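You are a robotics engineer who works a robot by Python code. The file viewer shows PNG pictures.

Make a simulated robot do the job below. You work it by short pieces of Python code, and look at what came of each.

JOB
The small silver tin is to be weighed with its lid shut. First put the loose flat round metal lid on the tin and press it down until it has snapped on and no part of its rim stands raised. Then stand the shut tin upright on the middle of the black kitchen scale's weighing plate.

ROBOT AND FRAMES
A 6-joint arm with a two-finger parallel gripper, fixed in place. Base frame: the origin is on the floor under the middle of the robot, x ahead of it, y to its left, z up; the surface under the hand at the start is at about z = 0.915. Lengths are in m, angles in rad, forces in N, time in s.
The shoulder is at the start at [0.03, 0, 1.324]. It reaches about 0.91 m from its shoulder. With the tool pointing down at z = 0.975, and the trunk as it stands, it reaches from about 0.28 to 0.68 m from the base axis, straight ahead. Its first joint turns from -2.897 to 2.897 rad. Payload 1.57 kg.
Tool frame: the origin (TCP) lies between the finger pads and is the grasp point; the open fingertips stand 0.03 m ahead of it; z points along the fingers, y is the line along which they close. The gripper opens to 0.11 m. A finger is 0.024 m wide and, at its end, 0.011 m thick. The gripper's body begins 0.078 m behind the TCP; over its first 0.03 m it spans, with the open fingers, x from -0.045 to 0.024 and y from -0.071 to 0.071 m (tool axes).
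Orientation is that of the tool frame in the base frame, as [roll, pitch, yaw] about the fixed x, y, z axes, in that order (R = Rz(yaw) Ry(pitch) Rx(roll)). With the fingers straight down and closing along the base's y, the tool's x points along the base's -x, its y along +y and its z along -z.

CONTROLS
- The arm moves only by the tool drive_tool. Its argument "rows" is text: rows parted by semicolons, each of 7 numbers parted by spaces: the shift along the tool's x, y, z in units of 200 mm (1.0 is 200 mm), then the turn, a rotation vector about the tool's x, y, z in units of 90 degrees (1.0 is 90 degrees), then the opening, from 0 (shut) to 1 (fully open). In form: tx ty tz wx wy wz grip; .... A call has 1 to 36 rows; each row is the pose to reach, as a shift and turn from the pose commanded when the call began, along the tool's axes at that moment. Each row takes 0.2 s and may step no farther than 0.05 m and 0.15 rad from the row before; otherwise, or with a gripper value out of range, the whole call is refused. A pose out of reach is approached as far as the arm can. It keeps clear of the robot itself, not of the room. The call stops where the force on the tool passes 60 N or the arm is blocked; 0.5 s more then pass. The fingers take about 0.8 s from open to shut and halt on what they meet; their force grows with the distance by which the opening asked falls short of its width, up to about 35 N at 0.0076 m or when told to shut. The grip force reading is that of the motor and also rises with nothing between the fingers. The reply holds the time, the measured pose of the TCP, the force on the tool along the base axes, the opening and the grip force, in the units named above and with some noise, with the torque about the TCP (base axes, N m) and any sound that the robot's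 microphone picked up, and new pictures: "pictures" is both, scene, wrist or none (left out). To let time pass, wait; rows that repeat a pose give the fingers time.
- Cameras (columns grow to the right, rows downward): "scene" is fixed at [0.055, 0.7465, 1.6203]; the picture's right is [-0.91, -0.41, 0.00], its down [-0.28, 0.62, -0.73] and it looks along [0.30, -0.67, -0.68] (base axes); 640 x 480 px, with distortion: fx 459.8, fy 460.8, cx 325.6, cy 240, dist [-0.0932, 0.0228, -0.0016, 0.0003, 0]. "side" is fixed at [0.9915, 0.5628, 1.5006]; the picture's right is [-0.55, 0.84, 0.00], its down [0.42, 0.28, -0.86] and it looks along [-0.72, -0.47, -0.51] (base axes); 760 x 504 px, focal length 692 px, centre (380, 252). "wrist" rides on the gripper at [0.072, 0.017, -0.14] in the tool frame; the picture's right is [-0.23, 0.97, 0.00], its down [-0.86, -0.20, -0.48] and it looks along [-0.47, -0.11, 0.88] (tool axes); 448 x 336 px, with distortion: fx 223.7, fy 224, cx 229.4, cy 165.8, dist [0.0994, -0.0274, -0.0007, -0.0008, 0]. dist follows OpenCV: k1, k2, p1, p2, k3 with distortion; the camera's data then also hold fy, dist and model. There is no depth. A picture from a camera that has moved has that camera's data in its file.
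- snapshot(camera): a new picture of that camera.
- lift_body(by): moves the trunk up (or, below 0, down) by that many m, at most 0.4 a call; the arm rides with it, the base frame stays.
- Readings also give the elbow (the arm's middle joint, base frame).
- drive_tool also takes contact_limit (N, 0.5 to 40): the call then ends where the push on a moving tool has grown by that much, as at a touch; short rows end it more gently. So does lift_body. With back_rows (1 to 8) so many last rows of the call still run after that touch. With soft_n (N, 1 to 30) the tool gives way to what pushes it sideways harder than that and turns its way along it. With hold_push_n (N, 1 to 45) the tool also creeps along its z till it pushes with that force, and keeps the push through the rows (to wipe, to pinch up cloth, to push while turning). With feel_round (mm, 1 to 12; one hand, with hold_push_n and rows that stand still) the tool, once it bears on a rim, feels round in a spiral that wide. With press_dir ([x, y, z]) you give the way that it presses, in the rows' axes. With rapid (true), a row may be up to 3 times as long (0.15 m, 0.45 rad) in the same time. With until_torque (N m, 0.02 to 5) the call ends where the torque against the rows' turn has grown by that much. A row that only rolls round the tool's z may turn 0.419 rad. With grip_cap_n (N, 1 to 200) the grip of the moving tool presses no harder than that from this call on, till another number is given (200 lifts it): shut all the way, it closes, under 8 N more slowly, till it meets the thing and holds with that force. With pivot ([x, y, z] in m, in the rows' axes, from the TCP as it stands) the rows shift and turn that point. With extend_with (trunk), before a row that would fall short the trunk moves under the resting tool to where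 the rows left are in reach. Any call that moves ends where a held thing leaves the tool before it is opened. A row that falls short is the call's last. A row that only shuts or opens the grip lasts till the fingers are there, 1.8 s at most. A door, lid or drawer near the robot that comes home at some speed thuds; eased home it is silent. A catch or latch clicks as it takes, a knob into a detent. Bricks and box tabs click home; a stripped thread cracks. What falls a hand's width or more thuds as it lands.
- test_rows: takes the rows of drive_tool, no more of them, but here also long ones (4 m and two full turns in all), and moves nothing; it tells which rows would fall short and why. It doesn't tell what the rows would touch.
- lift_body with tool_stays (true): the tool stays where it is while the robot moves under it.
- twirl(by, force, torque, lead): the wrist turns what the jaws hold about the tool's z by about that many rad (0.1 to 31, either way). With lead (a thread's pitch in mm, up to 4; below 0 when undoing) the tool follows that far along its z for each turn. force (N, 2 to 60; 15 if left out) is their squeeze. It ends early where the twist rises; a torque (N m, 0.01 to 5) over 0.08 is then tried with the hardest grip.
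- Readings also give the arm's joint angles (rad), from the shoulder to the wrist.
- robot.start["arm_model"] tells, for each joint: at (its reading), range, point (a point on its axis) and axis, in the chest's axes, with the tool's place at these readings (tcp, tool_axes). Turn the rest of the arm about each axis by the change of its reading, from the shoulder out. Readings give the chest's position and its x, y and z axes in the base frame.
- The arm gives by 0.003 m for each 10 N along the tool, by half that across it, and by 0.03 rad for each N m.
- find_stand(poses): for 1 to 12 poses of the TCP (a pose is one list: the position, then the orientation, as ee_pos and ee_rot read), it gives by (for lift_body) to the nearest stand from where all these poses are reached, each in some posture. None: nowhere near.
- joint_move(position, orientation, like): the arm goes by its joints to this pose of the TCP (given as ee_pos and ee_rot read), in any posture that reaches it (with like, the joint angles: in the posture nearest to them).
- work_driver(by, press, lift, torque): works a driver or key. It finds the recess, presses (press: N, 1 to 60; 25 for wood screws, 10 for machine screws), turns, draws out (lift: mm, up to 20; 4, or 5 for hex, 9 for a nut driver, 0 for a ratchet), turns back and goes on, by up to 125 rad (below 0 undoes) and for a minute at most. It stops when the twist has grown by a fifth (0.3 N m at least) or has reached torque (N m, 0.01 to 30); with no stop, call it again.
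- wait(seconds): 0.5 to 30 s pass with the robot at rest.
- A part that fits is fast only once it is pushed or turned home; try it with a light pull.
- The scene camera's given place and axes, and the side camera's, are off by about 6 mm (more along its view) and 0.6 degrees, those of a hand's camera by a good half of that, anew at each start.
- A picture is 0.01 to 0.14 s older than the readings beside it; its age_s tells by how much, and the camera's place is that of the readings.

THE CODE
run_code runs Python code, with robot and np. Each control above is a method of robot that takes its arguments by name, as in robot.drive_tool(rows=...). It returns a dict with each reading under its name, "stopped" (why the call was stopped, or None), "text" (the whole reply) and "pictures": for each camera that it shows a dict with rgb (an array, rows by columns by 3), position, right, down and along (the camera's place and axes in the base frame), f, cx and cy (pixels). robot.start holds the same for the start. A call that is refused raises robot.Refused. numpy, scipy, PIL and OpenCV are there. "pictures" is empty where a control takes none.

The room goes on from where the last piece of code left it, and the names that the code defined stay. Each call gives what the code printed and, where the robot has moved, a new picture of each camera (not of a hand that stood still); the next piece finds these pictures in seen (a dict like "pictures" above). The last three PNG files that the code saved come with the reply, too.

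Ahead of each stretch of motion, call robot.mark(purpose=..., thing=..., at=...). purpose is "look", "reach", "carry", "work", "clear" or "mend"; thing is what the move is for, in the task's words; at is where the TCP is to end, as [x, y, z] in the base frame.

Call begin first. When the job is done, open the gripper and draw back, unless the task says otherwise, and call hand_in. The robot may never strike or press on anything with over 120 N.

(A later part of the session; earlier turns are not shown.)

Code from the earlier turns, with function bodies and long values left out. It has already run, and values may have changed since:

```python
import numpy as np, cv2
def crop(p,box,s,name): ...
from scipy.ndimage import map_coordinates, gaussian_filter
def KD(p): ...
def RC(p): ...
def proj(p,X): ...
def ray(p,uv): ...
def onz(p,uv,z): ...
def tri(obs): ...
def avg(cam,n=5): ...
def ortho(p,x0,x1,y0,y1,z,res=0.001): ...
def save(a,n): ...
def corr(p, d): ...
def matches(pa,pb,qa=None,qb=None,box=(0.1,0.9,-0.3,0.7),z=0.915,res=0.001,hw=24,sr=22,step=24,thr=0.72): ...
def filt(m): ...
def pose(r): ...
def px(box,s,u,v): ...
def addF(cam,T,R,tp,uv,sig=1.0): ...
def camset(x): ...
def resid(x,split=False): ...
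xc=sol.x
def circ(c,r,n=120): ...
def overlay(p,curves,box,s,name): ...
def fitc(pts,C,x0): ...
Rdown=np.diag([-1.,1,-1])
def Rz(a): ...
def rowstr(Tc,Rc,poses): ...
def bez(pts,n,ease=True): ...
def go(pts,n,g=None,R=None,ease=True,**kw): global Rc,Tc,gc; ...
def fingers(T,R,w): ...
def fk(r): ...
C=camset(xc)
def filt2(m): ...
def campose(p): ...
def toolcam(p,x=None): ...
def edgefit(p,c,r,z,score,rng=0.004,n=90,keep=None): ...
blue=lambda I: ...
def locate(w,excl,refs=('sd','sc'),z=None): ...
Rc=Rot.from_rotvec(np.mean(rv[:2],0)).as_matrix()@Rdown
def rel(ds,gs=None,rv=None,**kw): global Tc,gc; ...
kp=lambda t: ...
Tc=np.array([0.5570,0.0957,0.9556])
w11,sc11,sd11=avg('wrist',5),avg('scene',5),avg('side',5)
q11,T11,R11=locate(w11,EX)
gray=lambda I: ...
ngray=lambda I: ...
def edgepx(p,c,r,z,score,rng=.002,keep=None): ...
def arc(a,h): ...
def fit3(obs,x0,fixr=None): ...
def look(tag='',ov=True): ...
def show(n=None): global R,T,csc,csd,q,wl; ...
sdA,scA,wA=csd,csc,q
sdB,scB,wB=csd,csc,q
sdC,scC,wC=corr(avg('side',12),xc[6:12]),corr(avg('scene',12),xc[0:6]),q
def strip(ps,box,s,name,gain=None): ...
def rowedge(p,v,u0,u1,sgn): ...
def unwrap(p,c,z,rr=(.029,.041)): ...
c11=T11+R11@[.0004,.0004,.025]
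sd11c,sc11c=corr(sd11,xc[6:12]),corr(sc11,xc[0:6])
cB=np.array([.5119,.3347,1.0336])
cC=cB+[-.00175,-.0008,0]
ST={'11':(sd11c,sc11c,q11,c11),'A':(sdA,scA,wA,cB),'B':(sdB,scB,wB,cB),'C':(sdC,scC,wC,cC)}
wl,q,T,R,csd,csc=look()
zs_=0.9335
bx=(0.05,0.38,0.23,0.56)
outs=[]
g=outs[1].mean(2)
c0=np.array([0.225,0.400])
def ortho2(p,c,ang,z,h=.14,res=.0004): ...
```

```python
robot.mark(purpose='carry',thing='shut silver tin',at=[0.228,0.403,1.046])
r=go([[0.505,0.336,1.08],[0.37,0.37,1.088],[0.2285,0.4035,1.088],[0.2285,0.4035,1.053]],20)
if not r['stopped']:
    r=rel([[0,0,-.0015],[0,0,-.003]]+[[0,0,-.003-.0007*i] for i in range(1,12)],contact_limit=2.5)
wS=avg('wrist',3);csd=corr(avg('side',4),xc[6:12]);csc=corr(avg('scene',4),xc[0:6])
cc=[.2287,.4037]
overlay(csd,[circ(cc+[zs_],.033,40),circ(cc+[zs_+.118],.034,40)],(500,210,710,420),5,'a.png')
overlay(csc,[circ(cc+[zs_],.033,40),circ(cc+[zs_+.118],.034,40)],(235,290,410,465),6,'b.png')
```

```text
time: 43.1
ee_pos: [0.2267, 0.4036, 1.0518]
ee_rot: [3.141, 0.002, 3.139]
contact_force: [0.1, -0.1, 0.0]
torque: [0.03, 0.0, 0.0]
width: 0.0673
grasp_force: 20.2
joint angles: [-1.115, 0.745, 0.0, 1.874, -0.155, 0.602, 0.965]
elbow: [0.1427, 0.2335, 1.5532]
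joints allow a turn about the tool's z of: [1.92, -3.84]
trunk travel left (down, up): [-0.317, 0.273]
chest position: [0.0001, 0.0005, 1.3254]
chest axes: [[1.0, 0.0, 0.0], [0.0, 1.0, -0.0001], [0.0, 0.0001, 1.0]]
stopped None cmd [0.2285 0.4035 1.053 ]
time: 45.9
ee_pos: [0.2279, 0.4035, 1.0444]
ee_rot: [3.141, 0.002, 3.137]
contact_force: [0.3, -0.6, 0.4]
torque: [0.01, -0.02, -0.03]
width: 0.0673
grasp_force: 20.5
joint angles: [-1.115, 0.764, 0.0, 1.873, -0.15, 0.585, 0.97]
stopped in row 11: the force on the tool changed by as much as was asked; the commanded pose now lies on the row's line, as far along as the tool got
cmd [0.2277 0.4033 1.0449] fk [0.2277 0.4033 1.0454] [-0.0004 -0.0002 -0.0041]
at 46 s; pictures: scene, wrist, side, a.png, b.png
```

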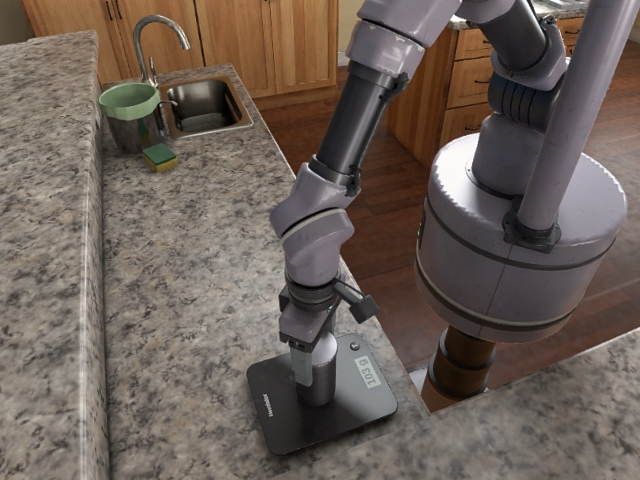

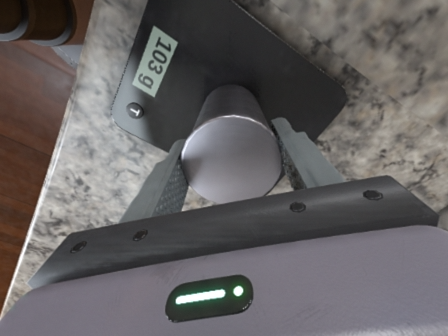

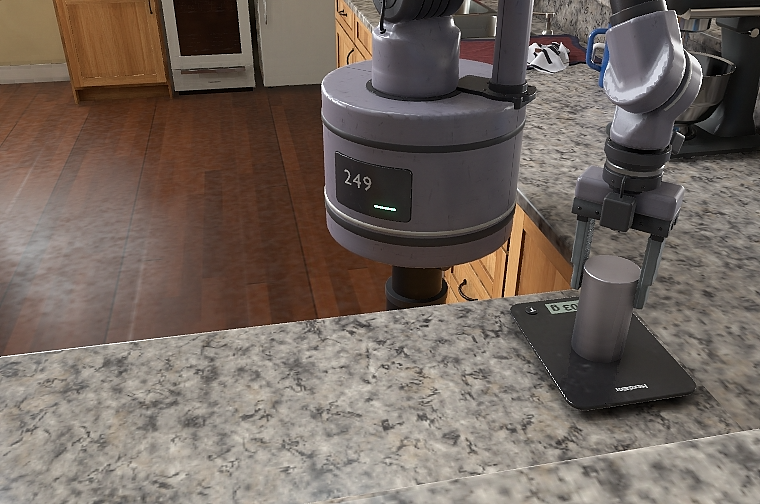

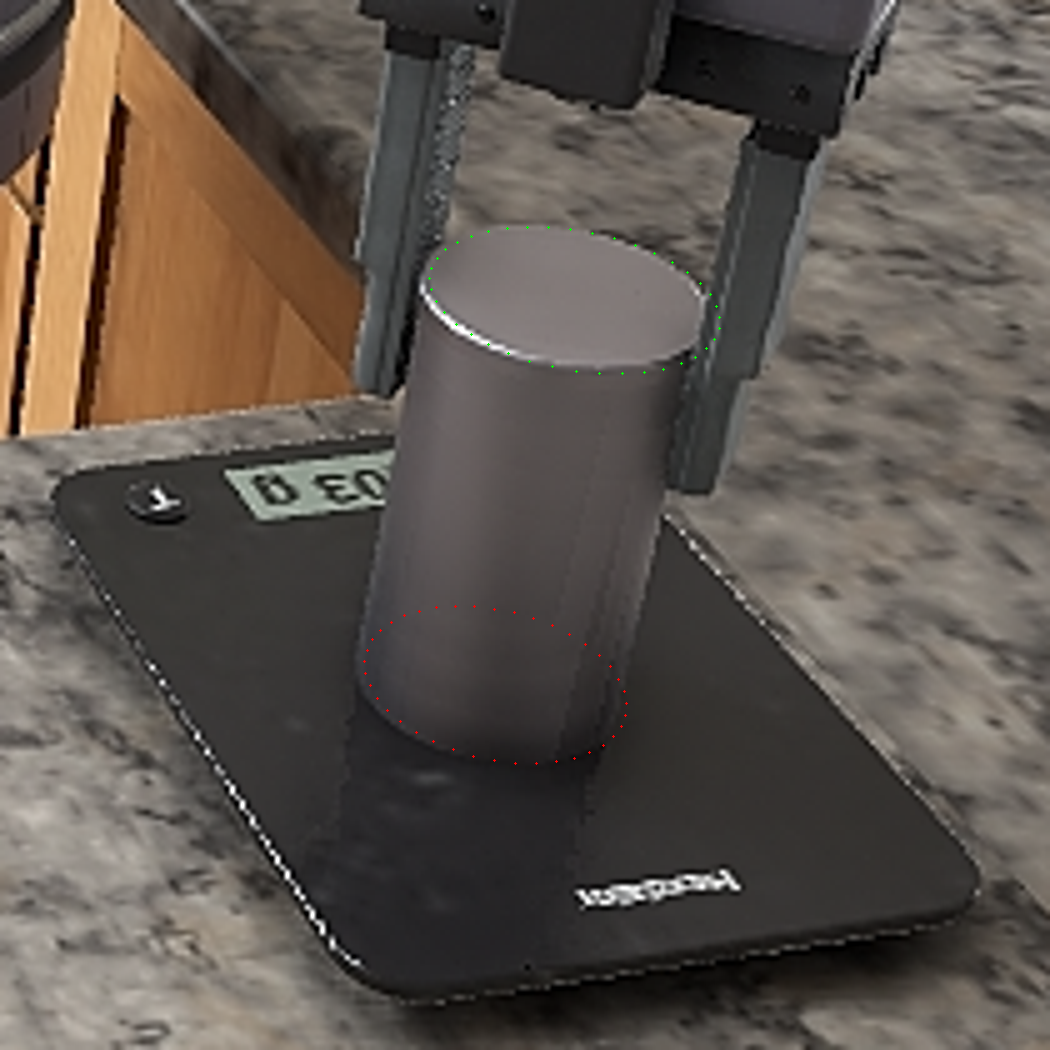

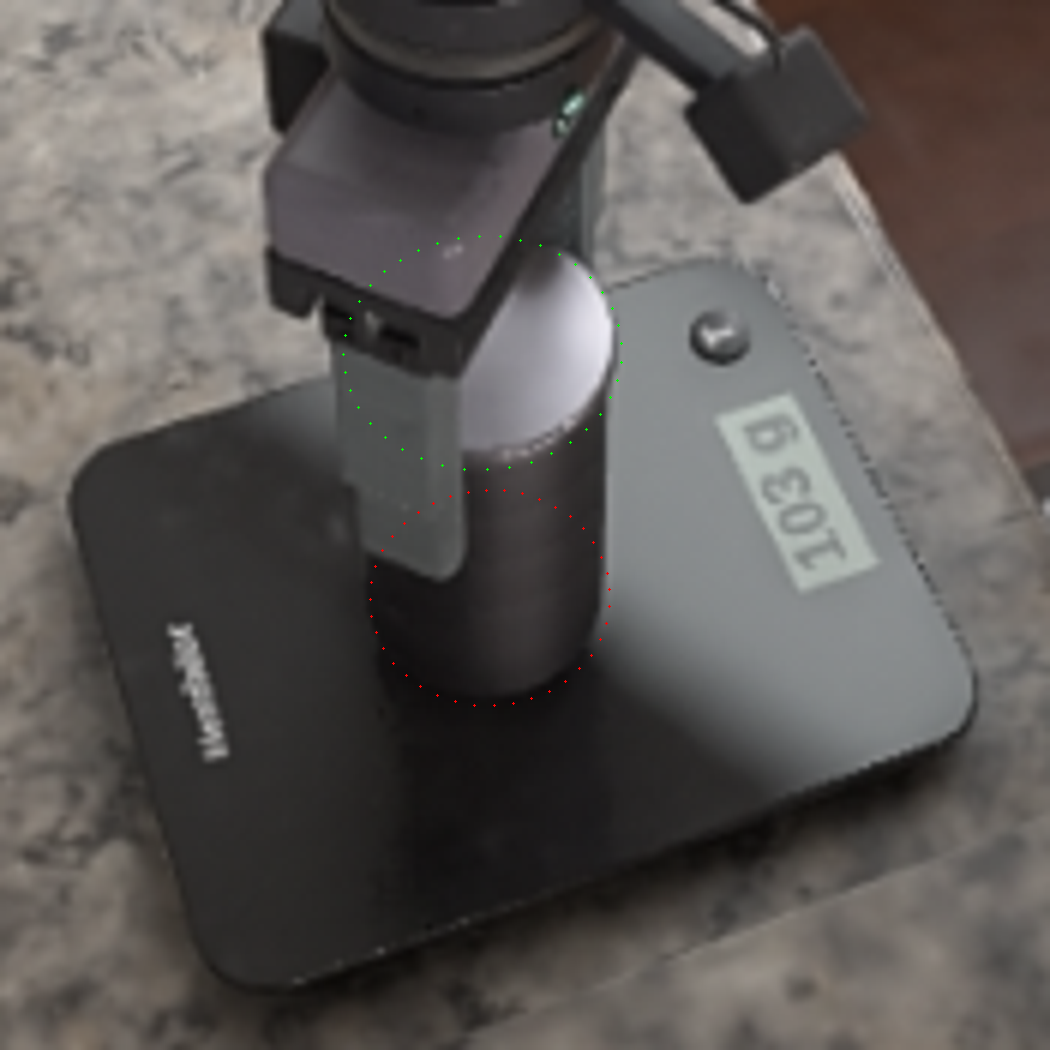

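```python
robot.mark(purpose='clear',thing='shut silver tin',at=[0.26,0.36,1.2])
r=rel([[0,0,0],[0,0,.008],[0,0,.028],[.001,-.001,.058],[.008,-.01,.092],[.018,-.024,.123],[.027,-.036,.145],[.032,-.043,.155]],[.9,1,1,1,1,1,1,1])
wE=avg('wrist',5);csd=corr(avg('side',10),xc[6:12]);csc=corr(avg('scene',10),xc[0:6])
cc=[.229,.4022]
overlay(csd,[circ(cc+[zs_],.033,40),circ(cc+[zs_+.118],.034,40)],(555,240,665,375),8,'a.png')
overlay(csc,[circ(cc+[zs_],.033,40),circ(cc+[zs_+.118],.034,40)],(275,315,395,420),9,'b.png')
crop(wE,(150,0,350,150),5,'c.png')
```

```text
time: 48.2
ee_pos: [0.2574, 0.362, 1.2021]
ee_rot: [3.14, 0.001, 3.137]
contact_force: [0.5, -0.6, -0.3]
torque: [0.0, -0.02, 0.02]
width: 0.1099
grasp_force: 0.0
joint angles: [-1.007, 0.394, 0.0, 1.901, -0.26, 0.984, 0.747]
cmd [0.2597 0.3603 1.1999] fk [0.2585 0.3621 1.2027] [ 0.0037 -0.0007 -0.0032]
at 48 s; pictures: scene, wrist, side, a.png, b.png, c.png
```

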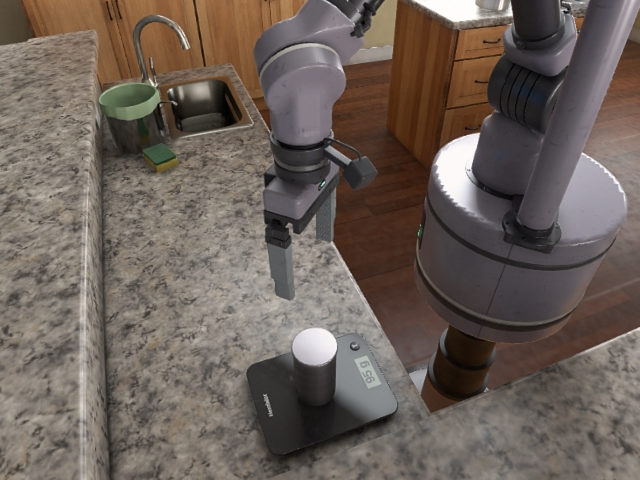

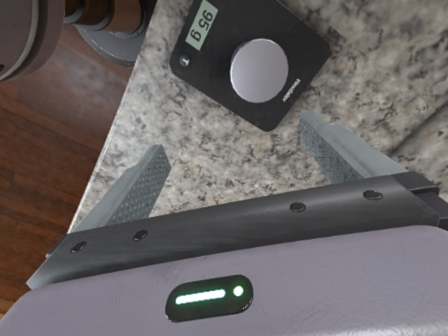

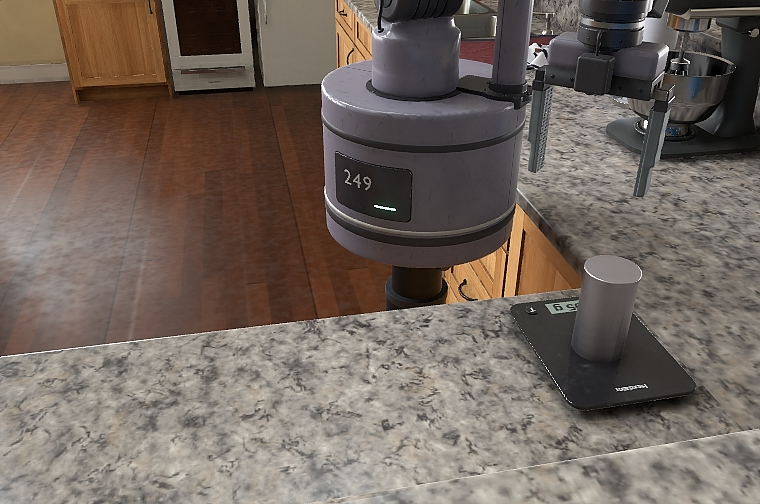

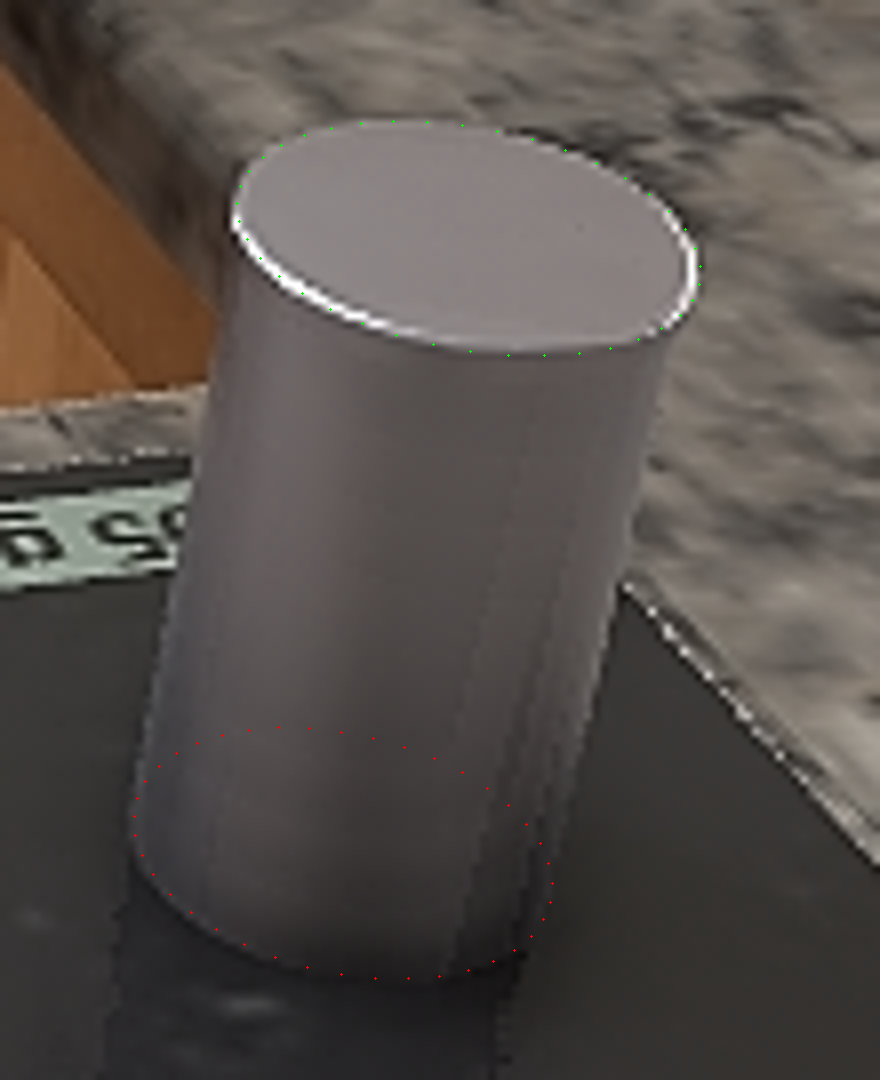

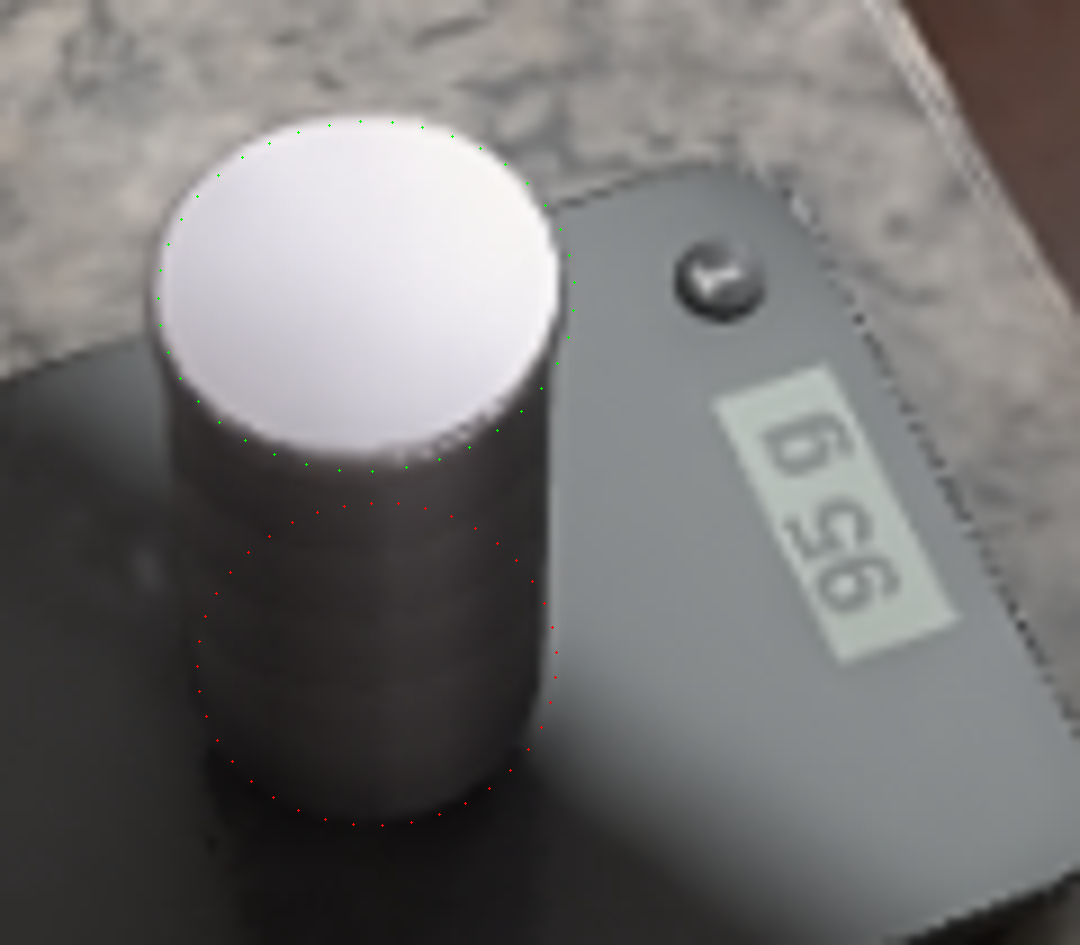

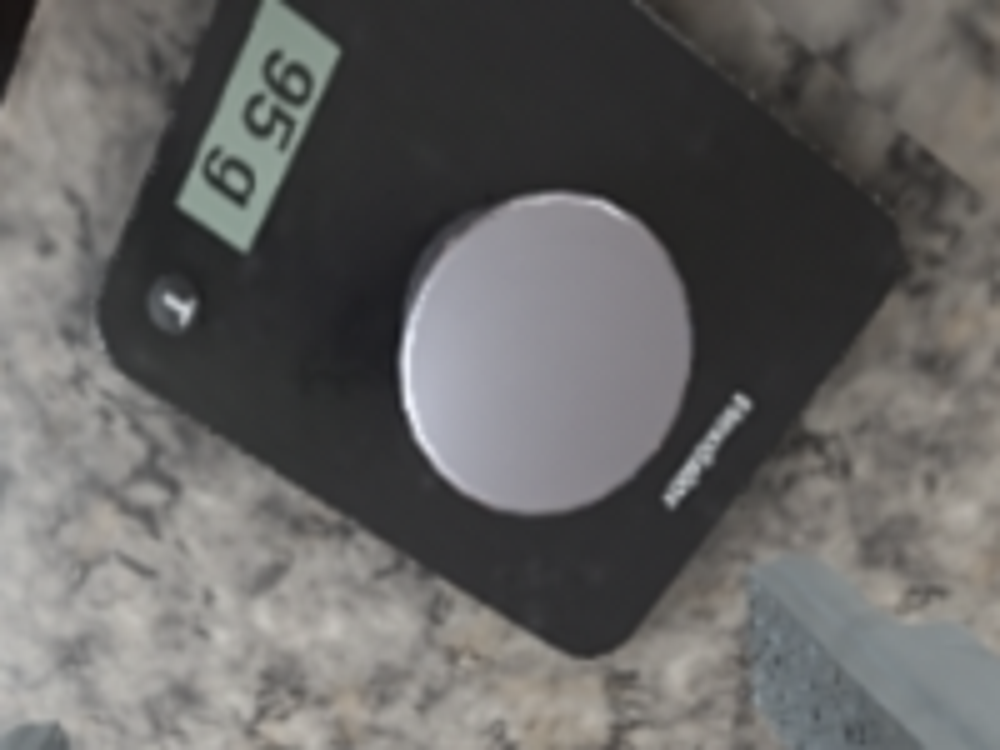

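Request:
hand_in()

```text
Handed in.
```

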